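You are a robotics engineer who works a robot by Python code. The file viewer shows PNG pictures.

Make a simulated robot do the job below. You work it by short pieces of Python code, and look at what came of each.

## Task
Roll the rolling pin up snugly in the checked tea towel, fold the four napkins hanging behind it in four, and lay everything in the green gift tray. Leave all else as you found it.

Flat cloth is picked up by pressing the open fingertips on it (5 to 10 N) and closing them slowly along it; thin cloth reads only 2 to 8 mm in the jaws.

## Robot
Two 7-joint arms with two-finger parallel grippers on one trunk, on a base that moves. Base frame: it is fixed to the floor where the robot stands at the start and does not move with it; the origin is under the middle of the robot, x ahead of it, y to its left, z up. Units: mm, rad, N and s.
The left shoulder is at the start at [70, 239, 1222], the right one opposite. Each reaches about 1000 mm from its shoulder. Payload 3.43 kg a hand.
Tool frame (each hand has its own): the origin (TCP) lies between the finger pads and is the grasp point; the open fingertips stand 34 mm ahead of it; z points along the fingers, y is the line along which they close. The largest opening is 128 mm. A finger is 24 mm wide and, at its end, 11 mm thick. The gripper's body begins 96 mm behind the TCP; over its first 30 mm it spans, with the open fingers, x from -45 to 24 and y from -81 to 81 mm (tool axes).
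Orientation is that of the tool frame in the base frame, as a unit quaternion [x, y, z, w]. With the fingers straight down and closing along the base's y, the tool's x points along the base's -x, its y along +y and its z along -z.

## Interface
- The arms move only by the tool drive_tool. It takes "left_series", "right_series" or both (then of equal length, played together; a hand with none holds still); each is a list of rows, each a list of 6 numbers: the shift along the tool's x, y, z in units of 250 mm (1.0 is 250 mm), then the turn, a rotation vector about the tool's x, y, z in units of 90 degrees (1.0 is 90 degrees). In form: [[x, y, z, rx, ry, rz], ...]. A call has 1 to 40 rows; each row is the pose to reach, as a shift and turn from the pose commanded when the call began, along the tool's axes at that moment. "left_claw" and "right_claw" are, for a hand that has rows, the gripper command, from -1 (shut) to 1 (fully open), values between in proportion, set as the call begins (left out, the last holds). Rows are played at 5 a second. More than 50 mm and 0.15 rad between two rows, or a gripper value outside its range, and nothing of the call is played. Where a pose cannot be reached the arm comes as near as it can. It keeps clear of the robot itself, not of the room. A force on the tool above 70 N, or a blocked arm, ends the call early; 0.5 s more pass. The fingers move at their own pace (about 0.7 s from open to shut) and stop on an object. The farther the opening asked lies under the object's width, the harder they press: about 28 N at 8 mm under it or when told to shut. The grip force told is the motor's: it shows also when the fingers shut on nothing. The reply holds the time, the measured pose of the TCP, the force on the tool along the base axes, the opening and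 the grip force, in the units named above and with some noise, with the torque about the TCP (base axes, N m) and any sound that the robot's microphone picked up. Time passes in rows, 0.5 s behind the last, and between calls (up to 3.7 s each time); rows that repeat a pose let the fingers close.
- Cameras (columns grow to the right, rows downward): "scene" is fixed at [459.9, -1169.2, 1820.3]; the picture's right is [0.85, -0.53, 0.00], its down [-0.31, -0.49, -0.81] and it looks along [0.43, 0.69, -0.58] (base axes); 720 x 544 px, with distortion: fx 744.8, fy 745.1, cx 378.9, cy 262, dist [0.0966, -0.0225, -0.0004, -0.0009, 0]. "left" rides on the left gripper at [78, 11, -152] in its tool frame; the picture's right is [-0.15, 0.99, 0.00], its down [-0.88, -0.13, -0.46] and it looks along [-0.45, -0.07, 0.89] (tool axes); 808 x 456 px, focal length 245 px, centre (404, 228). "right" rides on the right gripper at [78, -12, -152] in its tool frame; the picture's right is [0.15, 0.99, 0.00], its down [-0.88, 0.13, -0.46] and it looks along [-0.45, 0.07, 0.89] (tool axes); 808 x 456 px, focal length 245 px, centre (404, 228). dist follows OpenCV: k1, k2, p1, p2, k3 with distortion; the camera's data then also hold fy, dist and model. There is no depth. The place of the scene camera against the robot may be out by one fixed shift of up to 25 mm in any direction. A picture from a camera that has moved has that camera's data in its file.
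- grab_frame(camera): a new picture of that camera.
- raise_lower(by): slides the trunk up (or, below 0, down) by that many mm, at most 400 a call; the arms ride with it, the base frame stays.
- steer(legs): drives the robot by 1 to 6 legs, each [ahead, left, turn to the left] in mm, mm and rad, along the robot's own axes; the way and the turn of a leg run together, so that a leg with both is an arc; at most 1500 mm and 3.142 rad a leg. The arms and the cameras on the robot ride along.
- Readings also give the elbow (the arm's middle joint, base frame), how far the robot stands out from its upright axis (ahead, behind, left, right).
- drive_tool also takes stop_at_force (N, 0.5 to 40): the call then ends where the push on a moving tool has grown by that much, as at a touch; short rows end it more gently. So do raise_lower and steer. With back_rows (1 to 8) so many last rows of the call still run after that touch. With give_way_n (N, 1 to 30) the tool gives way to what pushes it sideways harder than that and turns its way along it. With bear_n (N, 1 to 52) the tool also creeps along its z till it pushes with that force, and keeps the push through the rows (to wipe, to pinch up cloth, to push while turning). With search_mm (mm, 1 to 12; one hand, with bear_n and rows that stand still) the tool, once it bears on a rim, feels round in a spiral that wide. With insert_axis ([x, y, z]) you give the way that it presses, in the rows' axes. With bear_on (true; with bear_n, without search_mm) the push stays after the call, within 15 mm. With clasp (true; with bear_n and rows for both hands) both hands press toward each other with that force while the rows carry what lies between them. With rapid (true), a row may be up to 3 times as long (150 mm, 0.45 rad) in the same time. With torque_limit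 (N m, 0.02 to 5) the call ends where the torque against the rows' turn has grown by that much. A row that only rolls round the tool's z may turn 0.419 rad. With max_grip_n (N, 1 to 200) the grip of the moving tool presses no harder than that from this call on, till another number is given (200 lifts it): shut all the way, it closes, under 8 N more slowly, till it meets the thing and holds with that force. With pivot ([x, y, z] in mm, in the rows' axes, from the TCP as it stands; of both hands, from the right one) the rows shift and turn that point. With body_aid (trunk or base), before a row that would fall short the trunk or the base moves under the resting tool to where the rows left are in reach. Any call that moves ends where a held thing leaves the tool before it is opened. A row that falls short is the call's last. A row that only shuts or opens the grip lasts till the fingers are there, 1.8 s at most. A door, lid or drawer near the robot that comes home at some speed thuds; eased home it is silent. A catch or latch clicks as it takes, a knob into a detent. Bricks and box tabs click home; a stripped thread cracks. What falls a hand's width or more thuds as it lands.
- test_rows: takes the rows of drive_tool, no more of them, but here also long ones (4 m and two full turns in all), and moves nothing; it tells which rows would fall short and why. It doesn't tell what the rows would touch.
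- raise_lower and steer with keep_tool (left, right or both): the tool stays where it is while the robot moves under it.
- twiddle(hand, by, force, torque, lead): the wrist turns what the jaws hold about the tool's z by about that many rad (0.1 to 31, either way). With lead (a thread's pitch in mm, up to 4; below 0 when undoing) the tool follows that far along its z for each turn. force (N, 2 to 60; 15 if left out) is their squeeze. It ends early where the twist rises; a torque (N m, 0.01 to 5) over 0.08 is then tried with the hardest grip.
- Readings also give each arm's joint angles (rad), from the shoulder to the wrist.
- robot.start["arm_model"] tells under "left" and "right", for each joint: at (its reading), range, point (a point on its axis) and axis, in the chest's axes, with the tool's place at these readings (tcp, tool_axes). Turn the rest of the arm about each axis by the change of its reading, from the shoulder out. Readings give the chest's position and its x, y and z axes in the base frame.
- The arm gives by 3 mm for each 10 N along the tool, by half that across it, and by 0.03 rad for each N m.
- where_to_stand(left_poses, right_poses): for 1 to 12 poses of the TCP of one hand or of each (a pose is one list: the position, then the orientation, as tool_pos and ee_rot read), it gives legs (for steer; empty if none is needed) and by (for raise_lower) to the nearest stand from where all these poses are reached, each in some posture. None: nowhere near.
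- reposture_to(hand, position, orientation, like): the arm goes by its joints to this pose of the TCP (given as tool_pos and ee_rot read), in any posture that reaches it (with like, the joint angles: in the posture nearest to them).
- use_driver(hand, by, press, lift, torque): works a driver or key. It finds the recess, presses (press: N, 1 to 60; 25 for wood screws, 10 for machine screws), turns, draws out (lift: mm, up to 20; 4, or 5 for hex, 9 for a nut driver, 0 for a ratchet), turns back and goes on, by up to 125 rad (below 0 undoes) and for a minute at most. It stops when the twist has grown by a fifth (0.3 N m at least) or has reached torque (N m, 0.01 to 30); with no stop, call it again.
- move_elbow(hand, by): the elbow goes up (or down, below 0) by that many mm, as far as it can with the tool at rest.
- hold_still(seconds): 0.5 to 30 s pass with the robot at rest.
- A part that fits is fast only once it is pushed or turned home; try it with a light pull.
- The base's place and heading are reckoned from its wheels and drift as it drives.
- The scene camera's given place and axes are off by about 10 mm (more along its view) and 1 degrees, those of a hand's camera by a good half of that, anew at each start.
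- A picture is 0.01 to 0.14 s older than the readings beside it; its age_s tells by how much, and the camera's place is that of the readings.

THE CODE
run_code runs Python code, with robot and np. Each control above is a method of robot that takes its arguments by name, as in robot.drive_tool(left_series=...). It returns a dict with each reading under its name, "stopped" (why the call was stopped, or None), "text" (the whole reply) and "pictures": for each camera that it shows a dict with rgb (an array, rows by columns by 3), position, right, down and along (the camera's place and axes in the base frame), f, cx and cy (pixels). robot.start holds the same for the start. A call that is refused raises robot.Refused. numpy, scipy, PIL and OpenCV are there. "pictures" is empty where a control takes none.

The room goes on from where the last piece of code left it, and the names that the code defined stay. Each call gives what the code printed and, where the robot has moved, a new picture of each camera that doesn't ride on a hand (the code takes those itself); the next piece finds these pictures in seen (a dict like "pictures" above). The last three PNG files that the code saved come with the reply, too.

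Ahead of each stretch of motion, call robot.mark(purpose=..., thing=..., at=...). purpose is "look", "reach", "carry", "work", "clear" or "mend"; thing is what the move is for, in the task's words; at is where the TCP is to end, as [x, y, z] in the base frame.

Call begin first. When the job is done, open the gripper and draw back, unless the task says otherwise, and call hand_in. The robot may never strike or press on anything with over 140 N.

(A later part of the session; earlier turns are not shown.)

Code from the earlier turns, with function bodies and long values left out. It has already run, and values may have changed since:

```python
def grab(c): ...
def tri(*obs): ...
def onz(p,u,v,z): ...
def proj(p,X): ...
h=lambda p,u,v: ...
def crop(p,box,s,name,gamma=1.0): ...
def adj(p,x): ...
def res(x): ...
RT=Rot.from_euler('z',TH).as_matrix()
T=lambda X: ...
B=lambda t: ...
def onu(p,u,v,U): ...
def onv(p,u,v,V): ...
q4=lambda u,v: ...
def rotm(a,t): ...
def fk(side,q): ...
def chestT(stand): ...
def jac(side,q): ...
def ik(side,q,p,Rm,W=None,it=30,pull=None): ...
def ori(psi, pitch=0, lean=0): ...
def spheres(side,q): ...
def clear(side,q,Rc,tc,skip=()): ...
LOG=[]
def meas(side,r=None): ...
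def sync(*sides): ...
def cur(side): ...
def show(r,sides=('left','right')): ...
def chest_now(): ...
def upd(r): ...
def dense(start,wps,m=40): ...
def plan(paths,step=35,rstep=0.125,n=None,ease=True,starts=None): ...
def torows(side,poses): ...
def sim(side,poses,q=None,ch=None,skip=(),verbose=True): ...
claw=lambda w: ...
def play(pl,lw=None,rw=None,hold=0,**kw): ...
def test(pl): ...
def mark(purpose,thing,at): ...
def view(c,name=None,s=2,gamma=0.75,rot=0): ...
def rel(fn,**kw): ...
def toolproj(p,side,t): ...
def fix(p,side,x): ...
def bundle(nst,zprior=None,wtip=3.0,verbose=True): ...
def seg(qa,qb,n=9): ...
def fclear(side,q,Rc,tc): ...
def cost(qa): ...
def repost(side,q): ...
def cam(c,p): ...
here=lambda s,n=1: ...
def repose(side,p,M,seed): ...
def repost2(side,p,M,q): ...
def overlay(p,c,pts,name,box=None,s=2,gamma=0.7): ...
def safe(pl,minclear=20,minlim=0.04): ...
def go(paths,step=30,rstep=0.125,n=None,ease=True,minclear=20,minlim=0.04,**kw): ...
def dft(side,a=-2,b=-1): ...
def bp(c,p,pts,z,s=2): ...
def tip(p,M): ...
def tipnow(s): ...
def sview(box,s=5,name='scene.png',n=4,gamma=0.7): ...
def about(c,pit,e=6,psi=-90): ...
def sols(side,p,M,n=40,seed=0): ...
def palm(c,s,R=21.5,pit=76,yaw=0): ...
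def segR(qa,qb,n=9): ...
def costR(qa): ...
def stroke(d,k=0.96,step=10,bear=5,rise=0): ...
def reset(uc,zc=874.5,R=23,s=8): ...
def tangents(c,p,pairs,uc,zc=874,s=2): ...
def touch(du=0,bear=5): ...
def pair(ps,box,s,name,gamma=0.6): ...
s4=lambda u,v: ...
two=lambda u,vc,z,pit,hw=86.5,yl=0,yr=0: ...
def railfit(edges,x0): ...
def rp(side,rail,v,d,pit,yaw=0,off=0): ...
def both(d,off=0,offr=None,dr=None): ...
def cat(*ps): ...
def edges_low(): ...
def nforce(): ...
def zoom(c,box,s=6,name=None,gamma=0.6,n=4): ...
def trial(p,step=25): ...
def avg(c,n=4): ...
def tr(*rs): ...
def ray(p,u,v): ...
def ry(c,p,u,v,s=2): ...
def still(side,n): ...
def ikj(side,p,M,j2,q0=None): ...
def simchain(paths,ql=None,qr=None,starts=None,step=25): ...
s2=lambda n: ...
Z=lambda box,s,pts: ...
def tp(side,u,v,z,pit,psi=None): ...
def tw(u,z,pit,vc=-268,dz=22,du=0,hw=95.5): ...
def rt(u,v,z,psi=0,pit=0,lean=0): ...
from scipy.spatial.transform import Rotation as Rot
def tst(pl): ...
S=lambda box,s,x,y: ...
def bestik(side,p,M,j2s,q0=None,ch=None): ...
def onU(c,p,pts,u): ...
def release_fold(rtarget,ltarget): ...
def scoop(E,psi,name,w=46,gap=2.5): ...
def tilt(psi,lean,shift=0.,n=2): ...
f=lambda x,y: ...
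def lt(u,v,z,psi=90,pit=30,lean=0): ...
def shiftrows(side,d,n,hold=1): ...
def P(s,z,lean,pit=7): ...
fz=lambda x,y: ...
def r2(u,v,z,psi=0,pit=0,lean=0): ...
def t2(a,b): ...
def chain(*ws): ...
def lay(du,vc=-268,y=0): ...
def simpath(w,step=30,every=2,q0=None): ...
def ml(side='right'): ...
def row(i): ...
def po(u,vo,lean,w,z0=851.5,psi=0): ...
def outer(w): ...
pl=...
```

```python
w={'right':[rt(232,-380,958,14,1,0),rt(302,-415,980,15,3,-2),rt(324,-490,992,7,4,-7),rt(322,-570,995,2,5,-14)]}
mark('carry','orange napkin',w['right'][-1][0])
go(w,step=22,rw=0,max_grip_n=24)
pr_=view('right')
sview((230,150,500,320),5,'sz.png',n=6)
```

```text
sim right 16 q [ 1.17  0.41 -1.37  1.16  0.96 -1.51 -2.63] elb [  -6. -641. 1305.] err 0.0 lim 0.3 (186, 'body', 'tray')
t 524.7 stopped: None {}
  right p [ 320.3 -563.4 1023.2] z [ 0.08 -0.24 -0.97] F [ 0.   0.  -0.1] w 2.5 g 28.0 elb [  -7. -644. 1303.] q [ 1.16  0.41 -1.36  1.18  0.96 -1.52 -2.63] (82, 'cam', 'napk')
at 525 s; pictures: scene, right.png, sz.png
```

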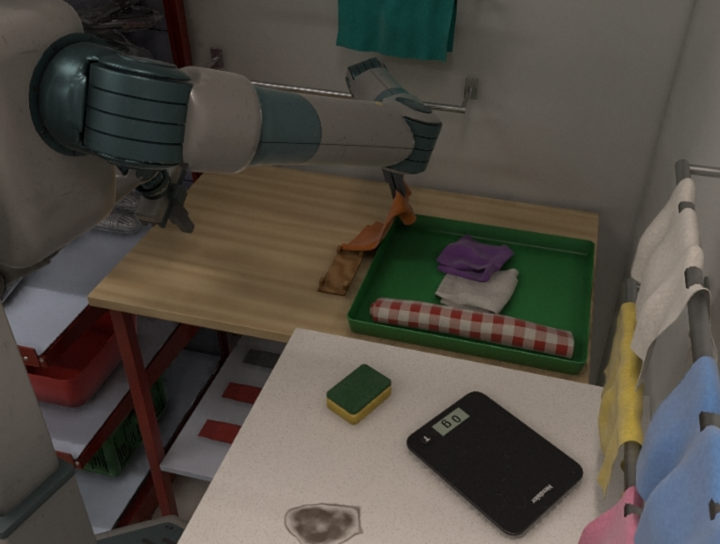

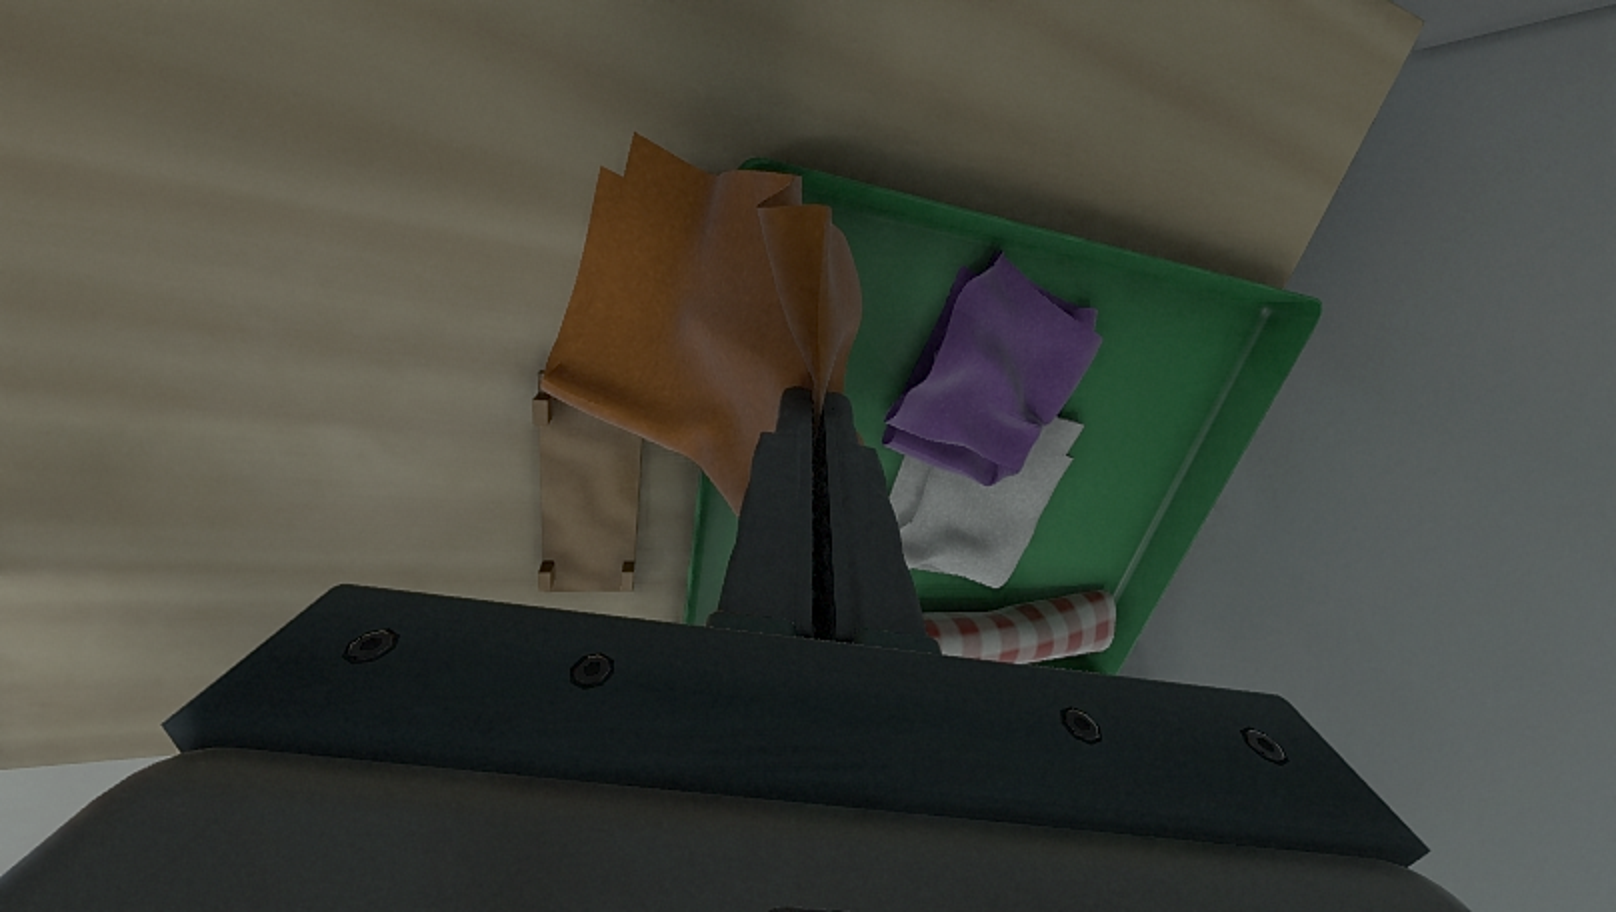

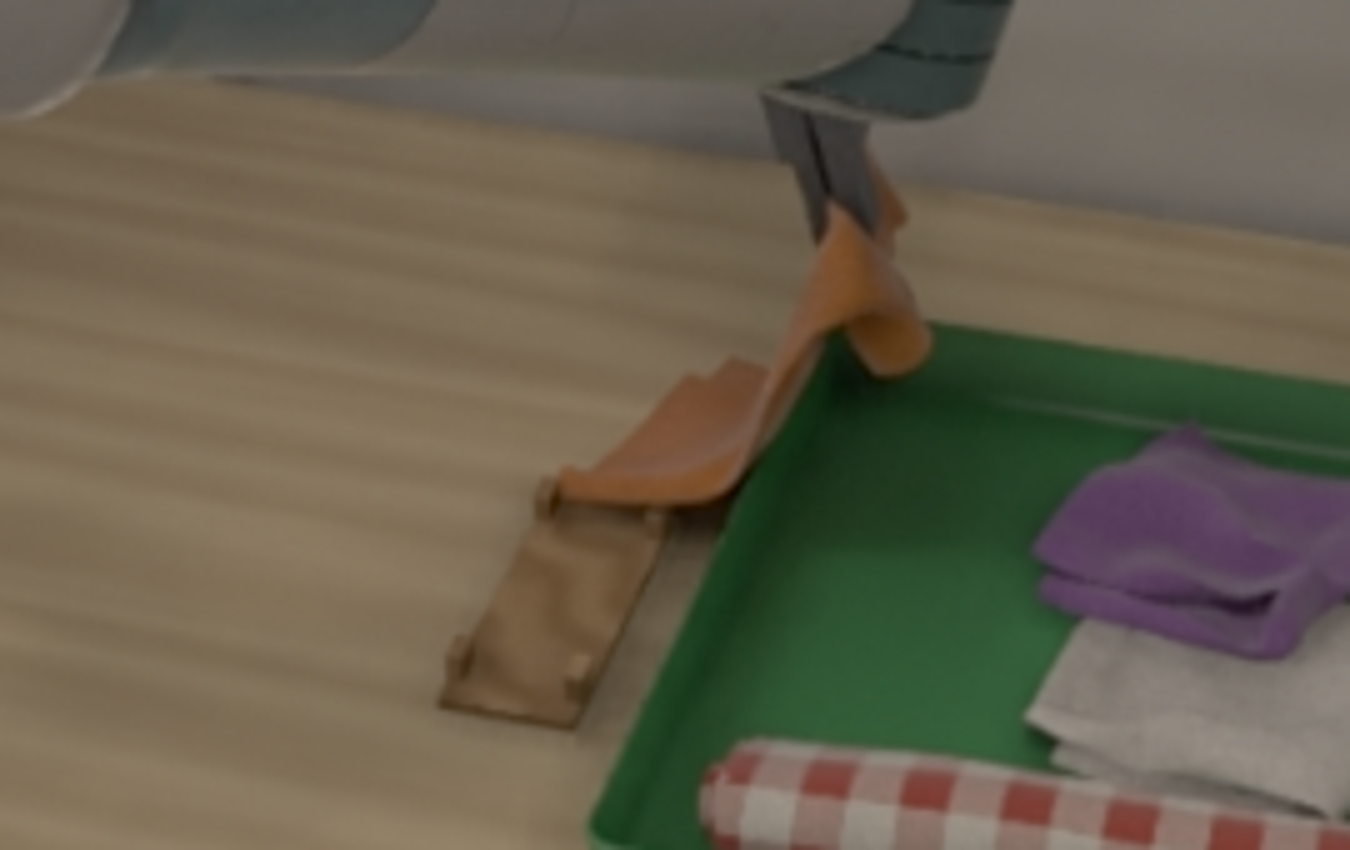

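```python
print('tail',bp('right',pr_,[(635,132),(600,167)],854),bp('right',pr_,[(541,382)],868))
print('purple',bp('right',pr_,[(1002,251),(960,270),(915,368),(884,443),(990,485),(1101,335)],864))
print('tray',bp('right',pr_,[(752,158),(1320,298),(688,620)],885))
print('cradle',bp('right',pr_,[(538,590),(633,590)],856))
```

```text
tail [[ 422.1 -493.7  854. ]
 [ 402.9 -477.4  854. ]] [[ 289.1 -449.9  868. ]]
purple [[ 404.4 -717.8  864. ]
 [ 388.5 -691.8  864. ]
 [ 322.9 -678.5  864. ]
 [ 266.7 -669.8  864. ]
 [ 237.7 -771.   864. ]
 [ 364.4 -820.3  864. ]]
tray [[ 419.  -550.1  885. ]
 [ 418.4 -984.7  885. ]
 [ 129.2 -542.9  885. ]]
cradle [[ 134.7 -441.4  856. ]
 [ 133.2 -503.9  856. ]]
at 525 s; pictures: none, as the robot has not moved
```

```python
w={'right':[rt(308,-605,995,10,4,-16),rt(306,-672,992,13,4,-20)]}
mark('carry','orange napkin',w['right'][-1][0])
go(w,step=16,rw=0,max_grip_n=24)
pr_=view('right')
sview((300,150,540,320),6,'sz.png',n=6)
```

```text
sim right 8 q [ 1.19  0.51 -1.43  1.13  0.94 -1.47 -2.91] elb [ -27. -678. 1316.] err 0.0 lim 0.09 (160, 'up', 'rwall')
t 527.2 stopped: None {}
  right p [ 305.2 -661.8 1018.7] z [ 0.06 -0.34 -0.94] F [0.6 0.3 0.1] w 2.5 g 28.2 elb [ -29. -679. 1314.] q [ 1.18  0.51 -1.42  1.14  0.93 -1.47 -2.91] (96, 'cam', 'napk')
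at 528 s; pictures: scene, right.png, sz.png
```

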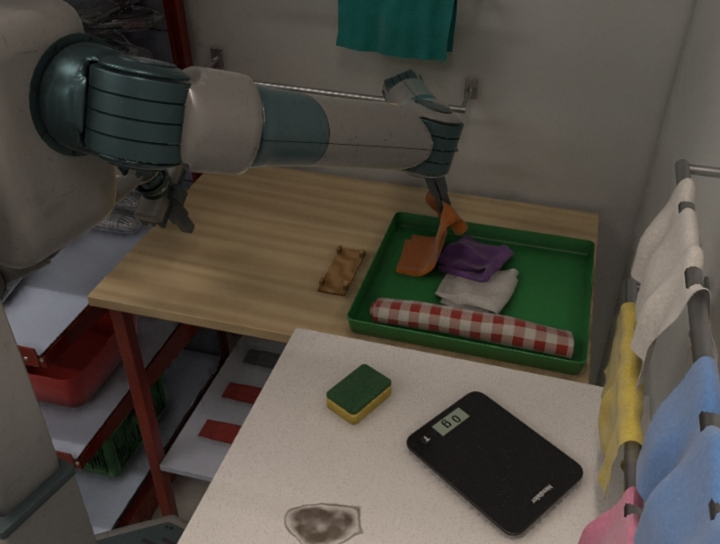

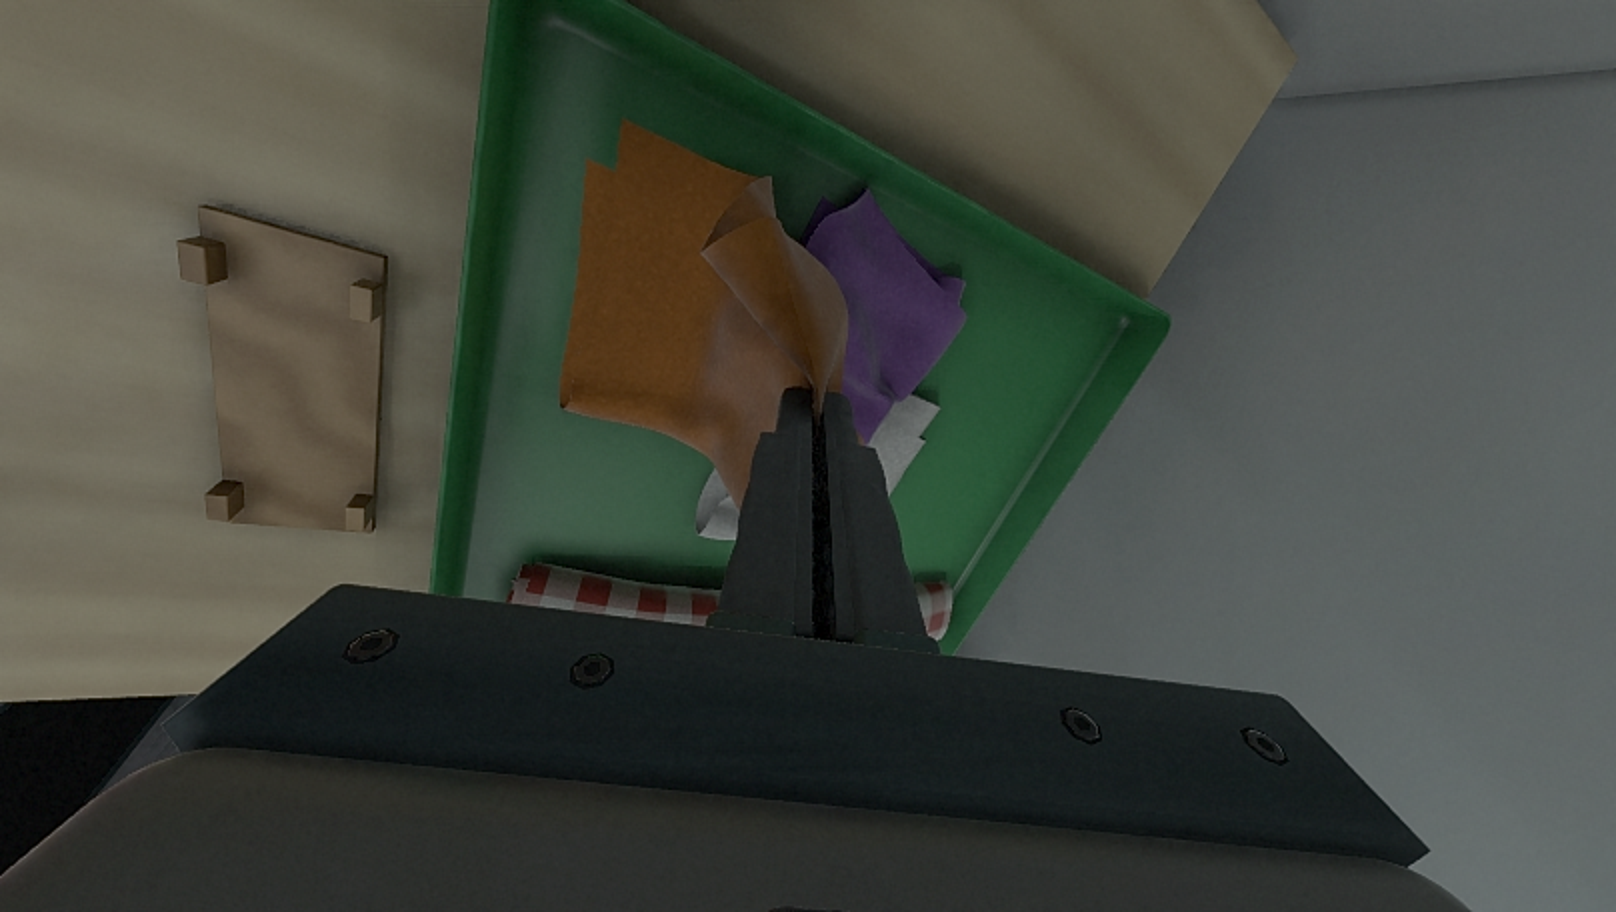

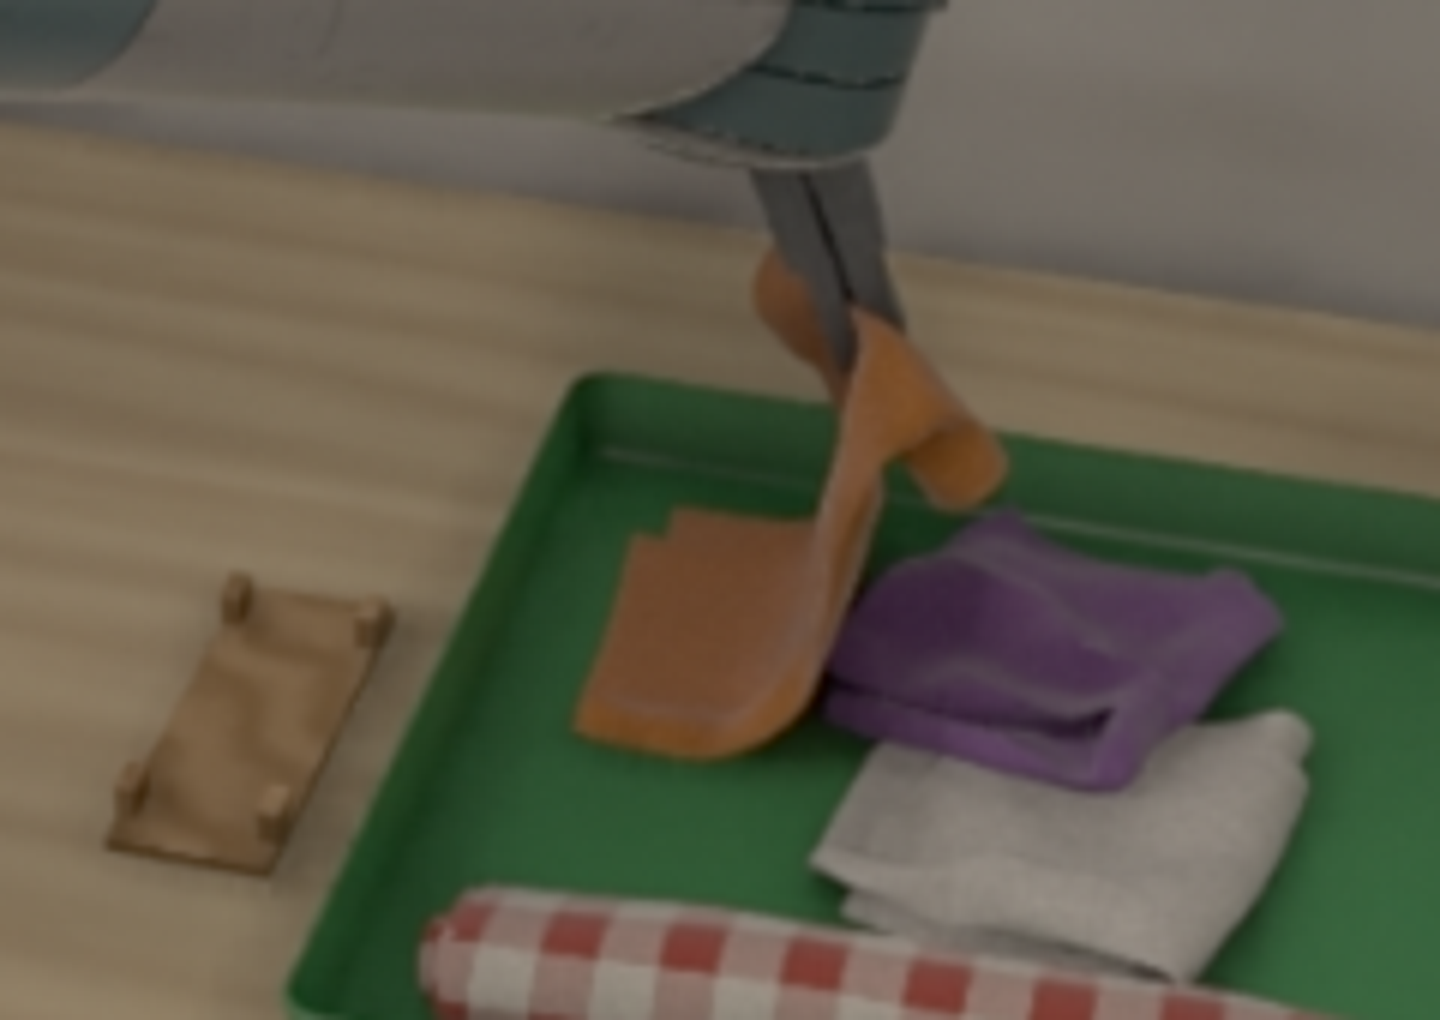

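```python
print('tail',bp('right',pr_,[(624,120),(587,160),(617,168),(720,165),(575,300)],857),bp('right',pr_,[(562,405),(640,425)],862))
print('tray',bp('right',pr_,[(487,20),(432,590),(1168,315)],885),bp('right',pr_,[(550,22),(620,55)],857))
print(cur('right'))
```

```text
tail [[ 384.5 -591.6  857. ]
 [ 362.2 -579.4  857. ]
 [ 364.  -592.6  857. ]
 [ 384.1 -638.7  857. ]
 [ 296.1 -585.1  857. ]] [[ 237.1 -588.3  862. ]
 [ 233.8 -632.   862. ]]
tray [[ 393.9 -540.6  885. ]
 [ 117.4 -540.4  885. ]
 [ 417.2 -982.5  885. ]] [[ 406.6 -557.3  857. ]
 [ 407.6 -585.1  857. ]]
(array([ 303.77131212, -660.37131513, 1023.87172161]), array([[ 0.97736346,  0.20115645,  0.06554964],
       [ 0.21138485, -0.91560836, -0.34202014],
       [-0.00878176,  0.34813419, -0.93740358]]))
at 528 s; pictures: none, as the robot has not moved
```

```python
def tiprow(i):
    L_=LOG[i];p=T(L_['right_tool_pos']);M=RT.T@Rot.from_quat(L_['right_ee_rot']).as_matrix()
    print(i,(p+34*M[:,2]).round(0),'lean',np.degrees(np.arcsin(M[1,2])).round(0),'pit',np.degrees(np.arcsin(M[0,2])).round(0),'psi',np.degrees(np.arctan2(M[1,0],M[0,0])).round(0),'w',L_['right_width'])
for i in list(range(94,104))+list(range(161,186)):tiprow(i)
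sview((400,220,550,330),9,'sz.png',n=10)
```

```text
94 [ 205. -344.  851.] lean 1.0 pit 0.0 psi 7.0 w 10.7
95 [ 200. -397.  947.] lean -0.0 pit 1.0 psi 3.0 w 2.8
96 [ 187. -662. 1000.] lean -26.0 pit 7.0 psi -0.0 w 2.8
97 [ 192. -862.  983.] lean -33.0 pit 8.0 psi -0.0 w 2.8
98 [ 222. -749.  872.] lean -40.0 pit 1.0 psi -5.0 w 2.8
99 [ 222. -748.  872.] lean -40.0 pit 1.0 psi -5.0 w 25.4
100 [ 228. -673.  927.] lean -28.0 pit 1.0 psi -6.0 w 25.7
101 [ 229. -673.  928.] lean -28.0 pit 1.0 psi -6.0 w 25.7
102 [ 452. -285. 1149.] lean 0.0 pit 62.0 psi -90.0 w 39.7
103 [ 515. -286. 1115.] lean 0.0 pit 62.0 psi -90.0 w 39.7
161 [ 316. -373.  851.] lean 0.0 pit 0.0 psi 0.0 w 3.6
162 [ 313. -439. 1021.] lean -12.0 pit 5.0 psi -0.0 w 2.5
163 [ 294. -820.  976.] lean -30.0 pit 7.0 psi 0.0 w 2.5
164 [ 324. -696.  878.] lean -40.0 pit 4.0 psi -11.0 w 2.5
165 [ 281. -859.  912.] lean -32.0 pit 7.0 psi -11.0 w 2.5
166 [ 325. -725.  875.] lean -40.0 pit 5.0 psi -10.0 w 2.5
167 [ 326. -726.  875.] lean -40.0 pit 4.0 psi -10.0 w 25.4
168 [ 343. -644.  941.] lean -26.0 pit 5.0 psi -12.0 w 25.4
169 [ 378. -679.  921.] lean -15.0 pit 22.0 psi -13.0 w 0.0
170 [ 362. -757.  864.] lean -6.0 pit 22.0 psi -22.0 w 0.0
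171 [ 364. -758.  862.] lean -6.0 pit 22.0 psi -22.0 w 0.0
172 [ 369. -753.  862.] lean -6.0 pit 22.0 psi -22.0 w 35.9
173 [ 369. -748.  862.] lean -6.0 pit 22.0 psi -22.0 w 59.9
174 [ 370. -745.  862.] lean -7.0 pit 22.0 psi -22.0 w 76.1
175 [ 355. -744.  923.] lean -10.0 pit 15.0 psi -18.0 w 76.0
176 [ 290. -735.  868.] lean -3.0 pit 9.0 psi -18.0 w 49.9
177 [ 291. -734.  865.] lean -3.0 pit 9.0 psi -18.0 w 49.9
178 [ 298. -712.  950.] lean -10.0 pit 15.0 psi -20.0 w 49.9
179 [ 297. -712.  950.] lean -10.0 pit 15.0 psi -20.0 w 49.9
180 [ 336. -599. 1114.] lean -28.0 pit 21.0 psi -52.0 w 39.8
181 [ 336. -599. 1114.] lean -28.0 pit 21.0 psi -52.0 w 39.8
182 [ 491. -291. 1378.] lean -0.0 pit 62.0 psi -90.0 w 39.8
183 [ 554. -294. 1344.] lean -0.0 pit 62.0 psi -90.0 w 39.8
184 [ 555. -294. 1345.] lean -0.0 pit 62.0 psi -90.0 w 18.2
185 [ 531. -294. 1356.] lean -0.0 pit 62.0 psi -90.0 w 2.3
at 528 s; pictures: sz.png
```

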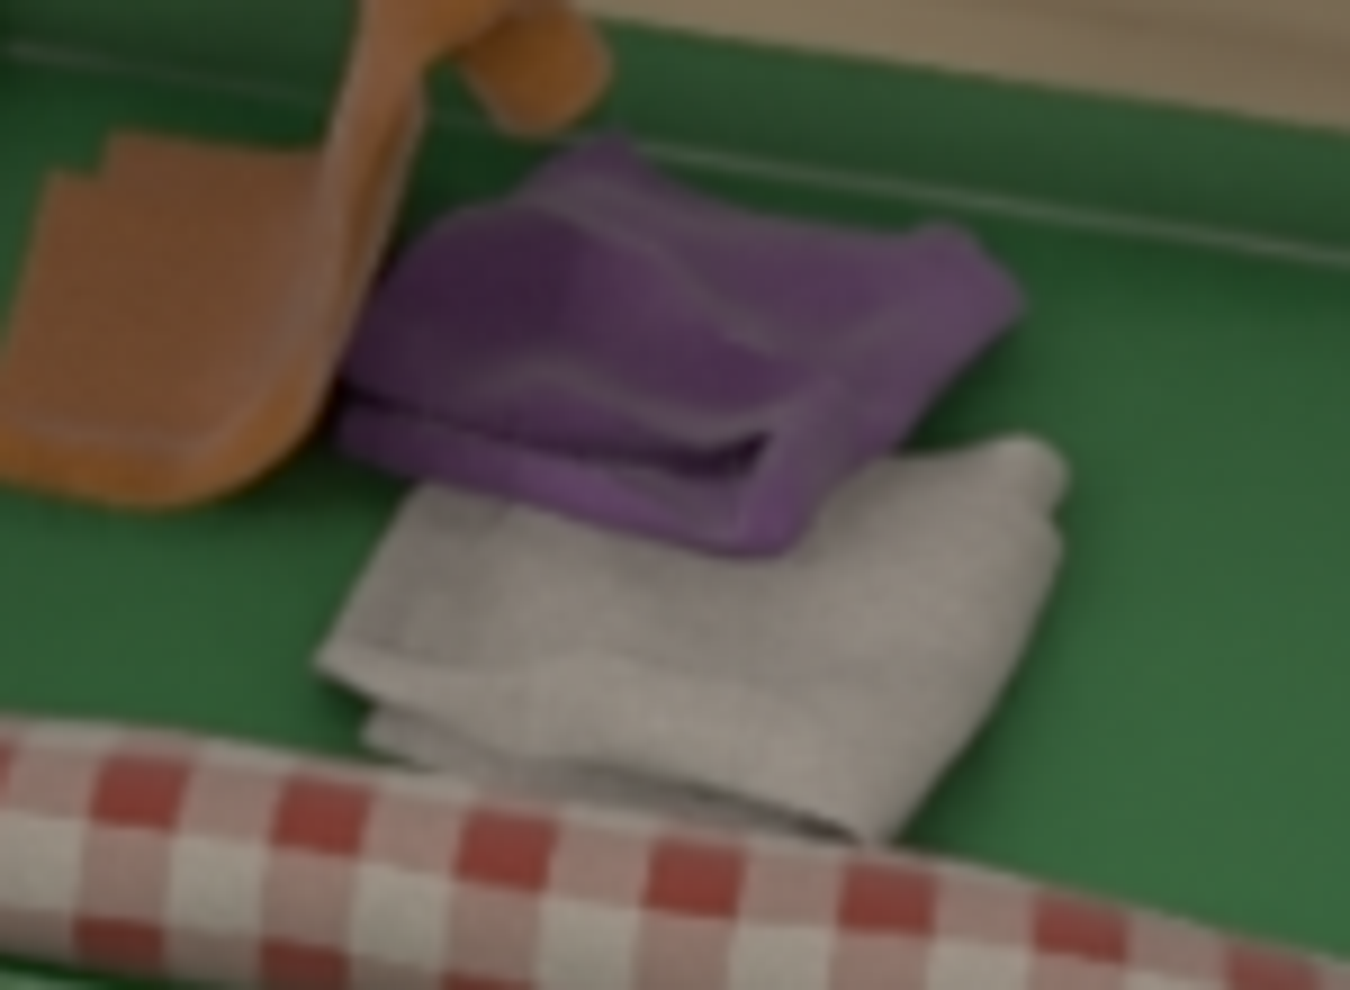

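```python
w={'right':[rt(308,-694,958,8,4,-22),rt(310,-710,930,3,4,-26),rt(311,-696,906,0,3,-32),rt(311,-670,891,0,3,-36),rt(311,-651,881,0,3,-38)]}
mark('work','orange napkin',w['right'][-1][0])
go(w,step=13,rw=0,max_grip_n=24)
pr_=view('right')
sview((360,190,540,320),8,'sz.png',n=6)
```

```text
sim right 14 q [ 1.05  0.2  -1.56  0.72  0.64 -1.39 -2.57] elb [   7. -557. 1245.] err 0.0 lim 0.1 (43, 'body', 'tray')
t 531.5 stopped: None {}
  right p [ 310.1 -631.   902.6] z [ 0.04 -0.62 -0.78] F [ 1.3 -0.8 -1. ] w 2.6 g 28.1 elb [   5. -560. 1243.] q [ 1.04  0.21 -1.55  0.73  0.62 -1.4  -2.57] (42, 'body', 'tray')
at 532 s; pictures: scene, right.png, sz.png
```

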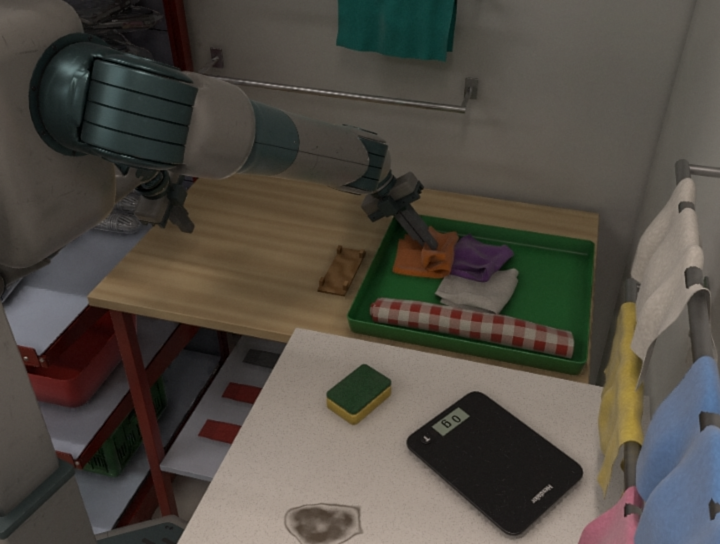

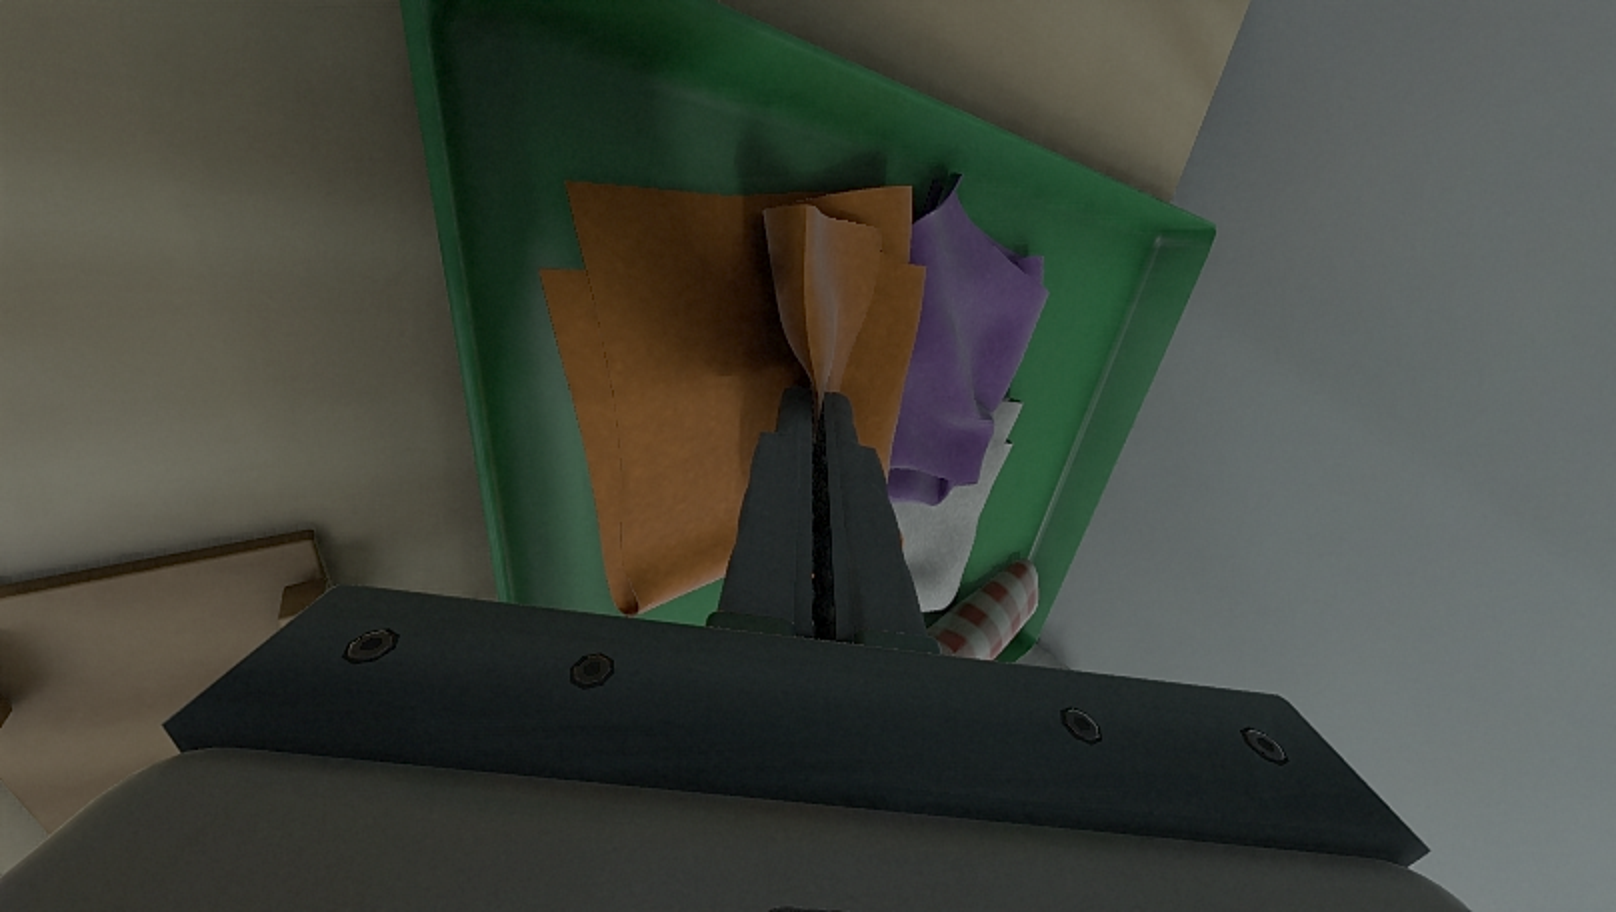

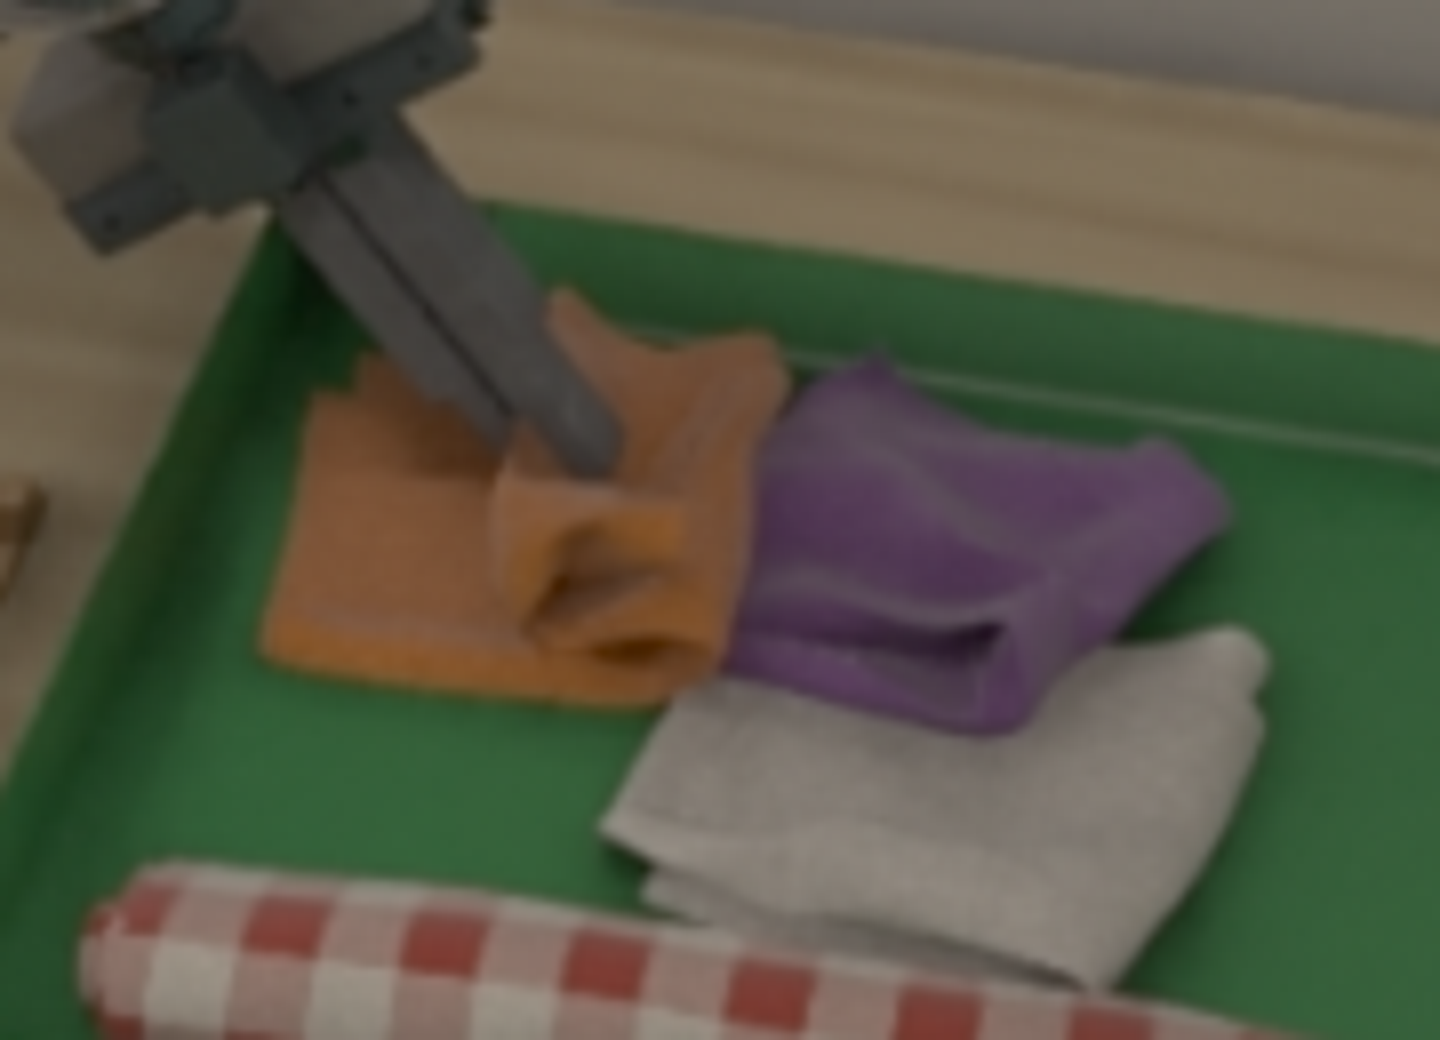

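```python
print('tail',bp('right',pr_,[(565,181),(540,269),(584,268),(740,195)],857),bp('right',pr_,[(622,612),(720,577)],862))
print('fold',bp('right',pr_,[(912,186),(926,266),(890,470)],882))
print('apex far',bp('right',pr_,[(806,205),(765,211),(880,228)],895))
tiprow(len(LOG)-1)
```

```text
tail [[ 381.6 -572.5  857. ]
 [ 359.6 -564.7  857. ]
 [ 360.5 -576.   857. ]
 [ 385.4 -624.7  857. ]] [[ 235.7 -581.   862. ]
 [ 235.8 -623.7  862. ]]
fold [[ 396.1 -676.5  882. ]
 [ 371.5 -692.8  882. ]
 [ 282.8 -698.5  882. ]]
apex far [[ 384.2 -622.4  895. ]
 [ 381.2 -609.7  895. ]
 [ 381.5 -651.5  895. ]]
220 [ 311. -652.  876.] lean -38.0 pit 2.0 psi 0.0 w 2.6
at 532 s; pictures: none, as the robot has not moved
```

```python
mark('work','orange napkin',rt(311,-642,880,3,3,-38)[0])
go({'right':[rt(311,-641,880,3,3,-38)]},step=6,rw=0,max_grip_n=24)
mark('clear','orange napkin',rt(312,-565,940,2,3,-28)[0])
play(still('right',2),rw=26,max_grip_n=200)
go({'right':[rt(311,-615,893,3,3,-38),rt(311,-590,908,3,3,-34),rt(312,-565,940,2,3,-28)]},step=10,rw=26)
pr_=view('right')
sview((360,190,540,320),8,'sz.png',n=6)
```

```text
sim right 2 q [ 1.04  0.19 -1.55  0.72  0.63 -1.4  -2.61] elb [   8. -552. 1244.] err 0.0 lim 0.39 (44, 'body', 'tray')
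t 533.3 stopped: None {}
  right p [ 309.6 -621.4  902. ] z [ 0.04 -0.61 -0.79] F [ 1.2 -0.4 -0.9] w 2.6 g 28.4 elb [   6. -556. 1243.] q [ 1.04  0.2  -1.55  0.74  0.63 -1.41 -2.61] (45, 'body', 'tray')
t 534.1 stopped: None {}
  right p [ 309.7 -621.   902.2] z [ 0.04 -0.62 -0.78] F [ 1.4 -0.6 -0.6] w 25.6 g 0.1 elb [   6. -554. 1242.] q [ 1.04  0.2  -1.56  0.74  0.63 -1.41 -2.6 ] (45, 'body', 'tray')
 sim right 11 q [ 1.1   0.27 -1.45  1.03  0.75 -1.57 -2.55] elb [   9. -585. 1270.] err 0.0 lim 0.4 (50, 'body', 'tray')
t 536.8 stopped: None {}
  right p [ 310.5 -549.7  965.6] z [ 0.04 -0.47 -0.88] F [ 0.9  0.1 -0.6] w 25.6 g 0.0 elb [  10. -587. 1272.] q [ 1.11  0.27 -1.48  1.04  0.76 -1.56 -2.53] (85, 'cam', 'napk')
at 537 s; pictures: scene, right.png, sz.png
```

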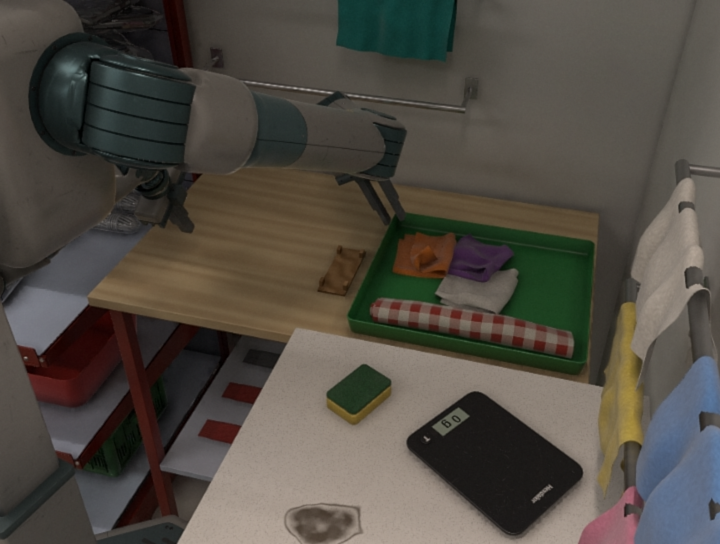

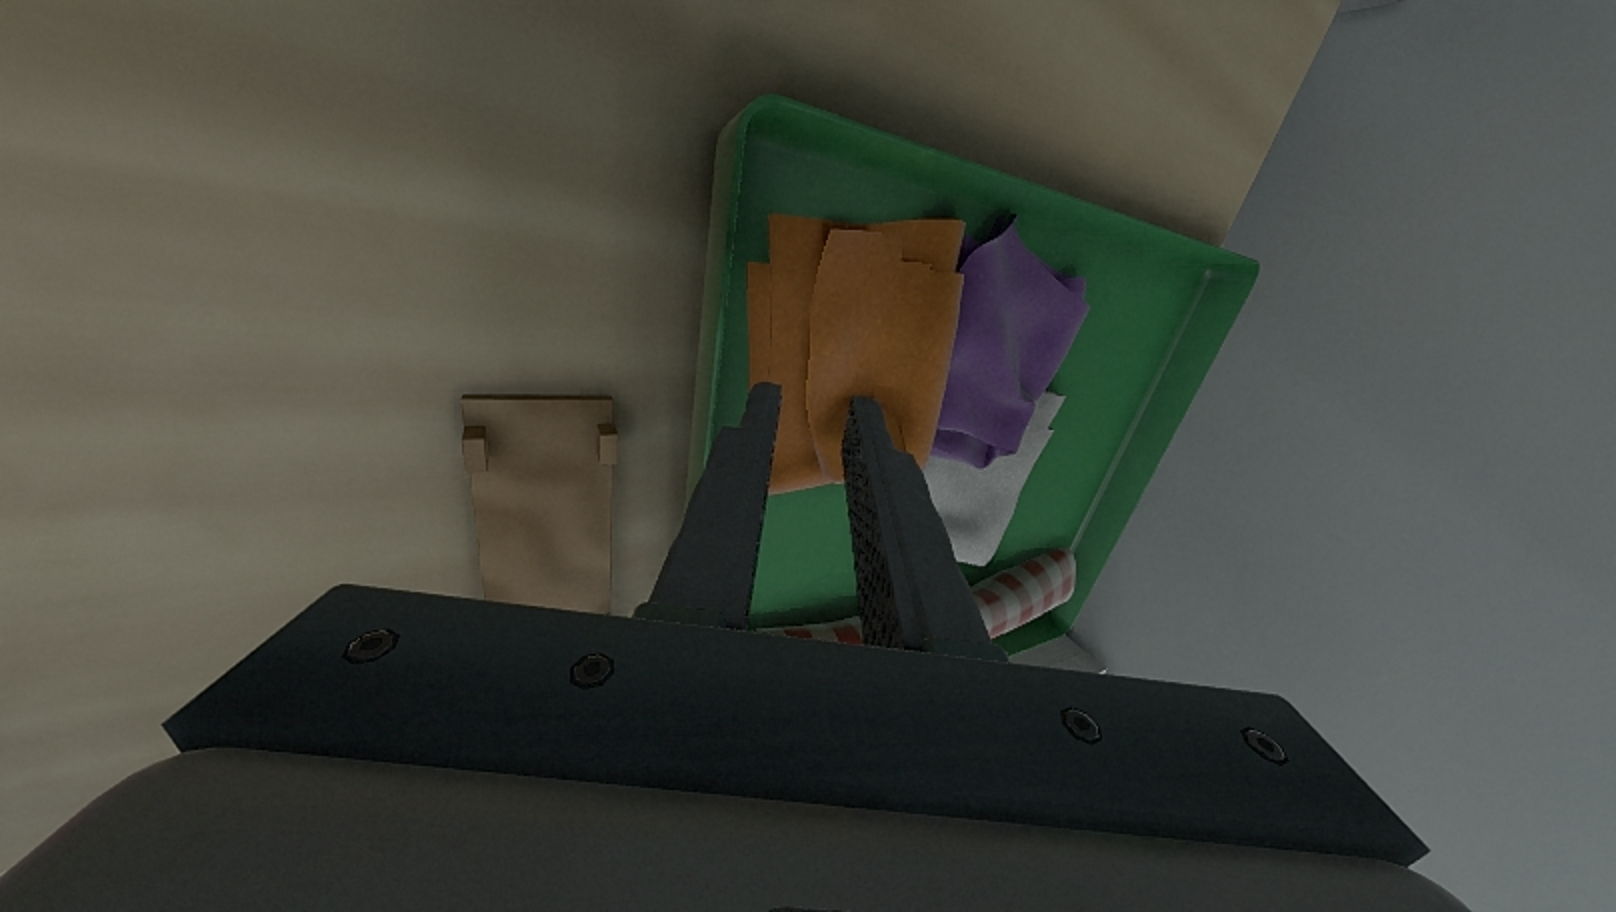

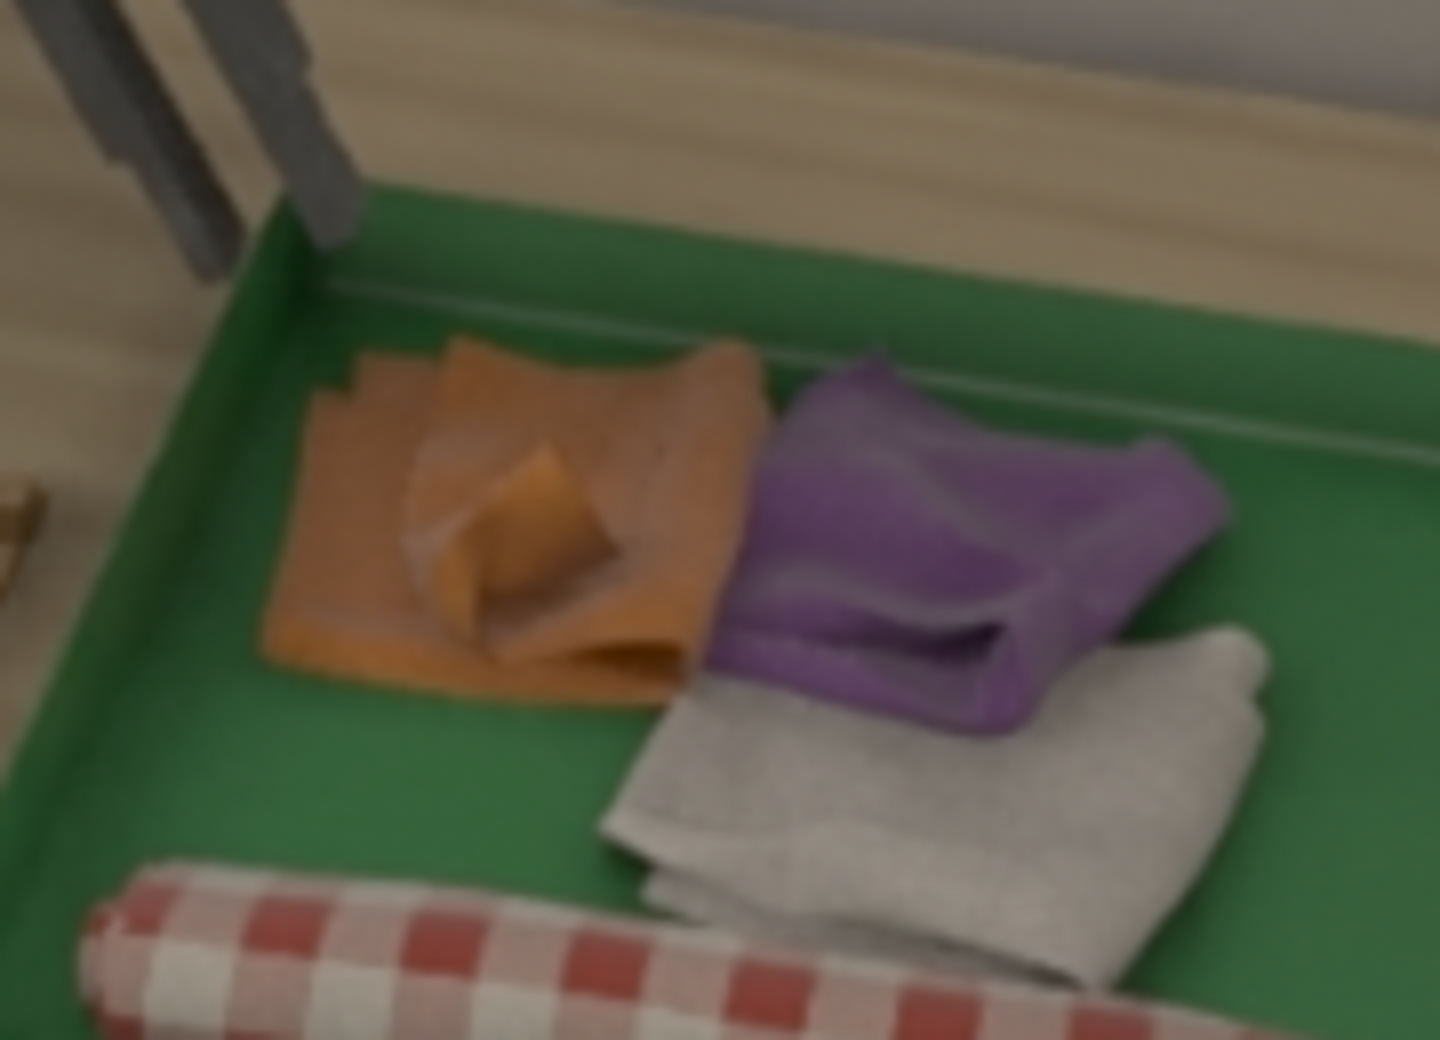

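```python
pr_=zoom('right',(720,180,1040,520),7,'rz.png',gamma=1.0,n=10)
ps_=sview((385,222,465,285),16,'sz.png',n=12)
for z in (862,872,885):
    print(z,bp('right',pr_,[(830,231),(810,330),(808,390),(820,465),(835,482),(882,233),(903,259),(897,415),(905,445),(964,220),(962,275),(930,450)],z).tolist())
```

```text
862 [[379.4, -602.3, 862.0], [331.2, -600.7, 862.0], [298.1, -606.0, 862.0], [249.6, -624.1, 862.0], [236.2, -638.2, 862.0], [383.1, -633.0, 862.0], [372.8, -650.3, 862.0], [281.7, -674.9, 862.0], [259.7, -688.7, 862.0], [397.8, -685.9, 862.0], [369.9, -696.1, 862.0], [254.5, -713.2, 862.0]]
872 [[379.3, -596.4, 872.0], [333.3, -594.9, 872.0], [301.6, -599.9, 872.0], [255.2, -617.2, 872.0], [242.4, -630.7, 872.0], [382.9, -625.7, 872.0], [373.0, -642.3, 872.0], [286.0, -665.8, 872.0], [264.9, -679.0, 872.0], [396.9, -676.3, 872.0], [370.2, -686.1, 872.0], [259.9, -702.4, 872.0]]
885 [[379.2, -588.7, 885.0], [335.9, -587.3, 885.0], [306.2, -592.1, 885.0], [262.6, -608.3, 885.0], [250.6, -621.0, 885.0], [382.6, -616.3, 885.0], [373.3, -631.9, 885.0], [291.5, -654.0, 885.0], [271.7, -666.4, 885.0], [395.8, -663.9, 885.0], [370.7, -673.0, 885.0], [267.0, -688.4, 885.0]]
at 537 s; pictures: rz.png, sz.png
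```

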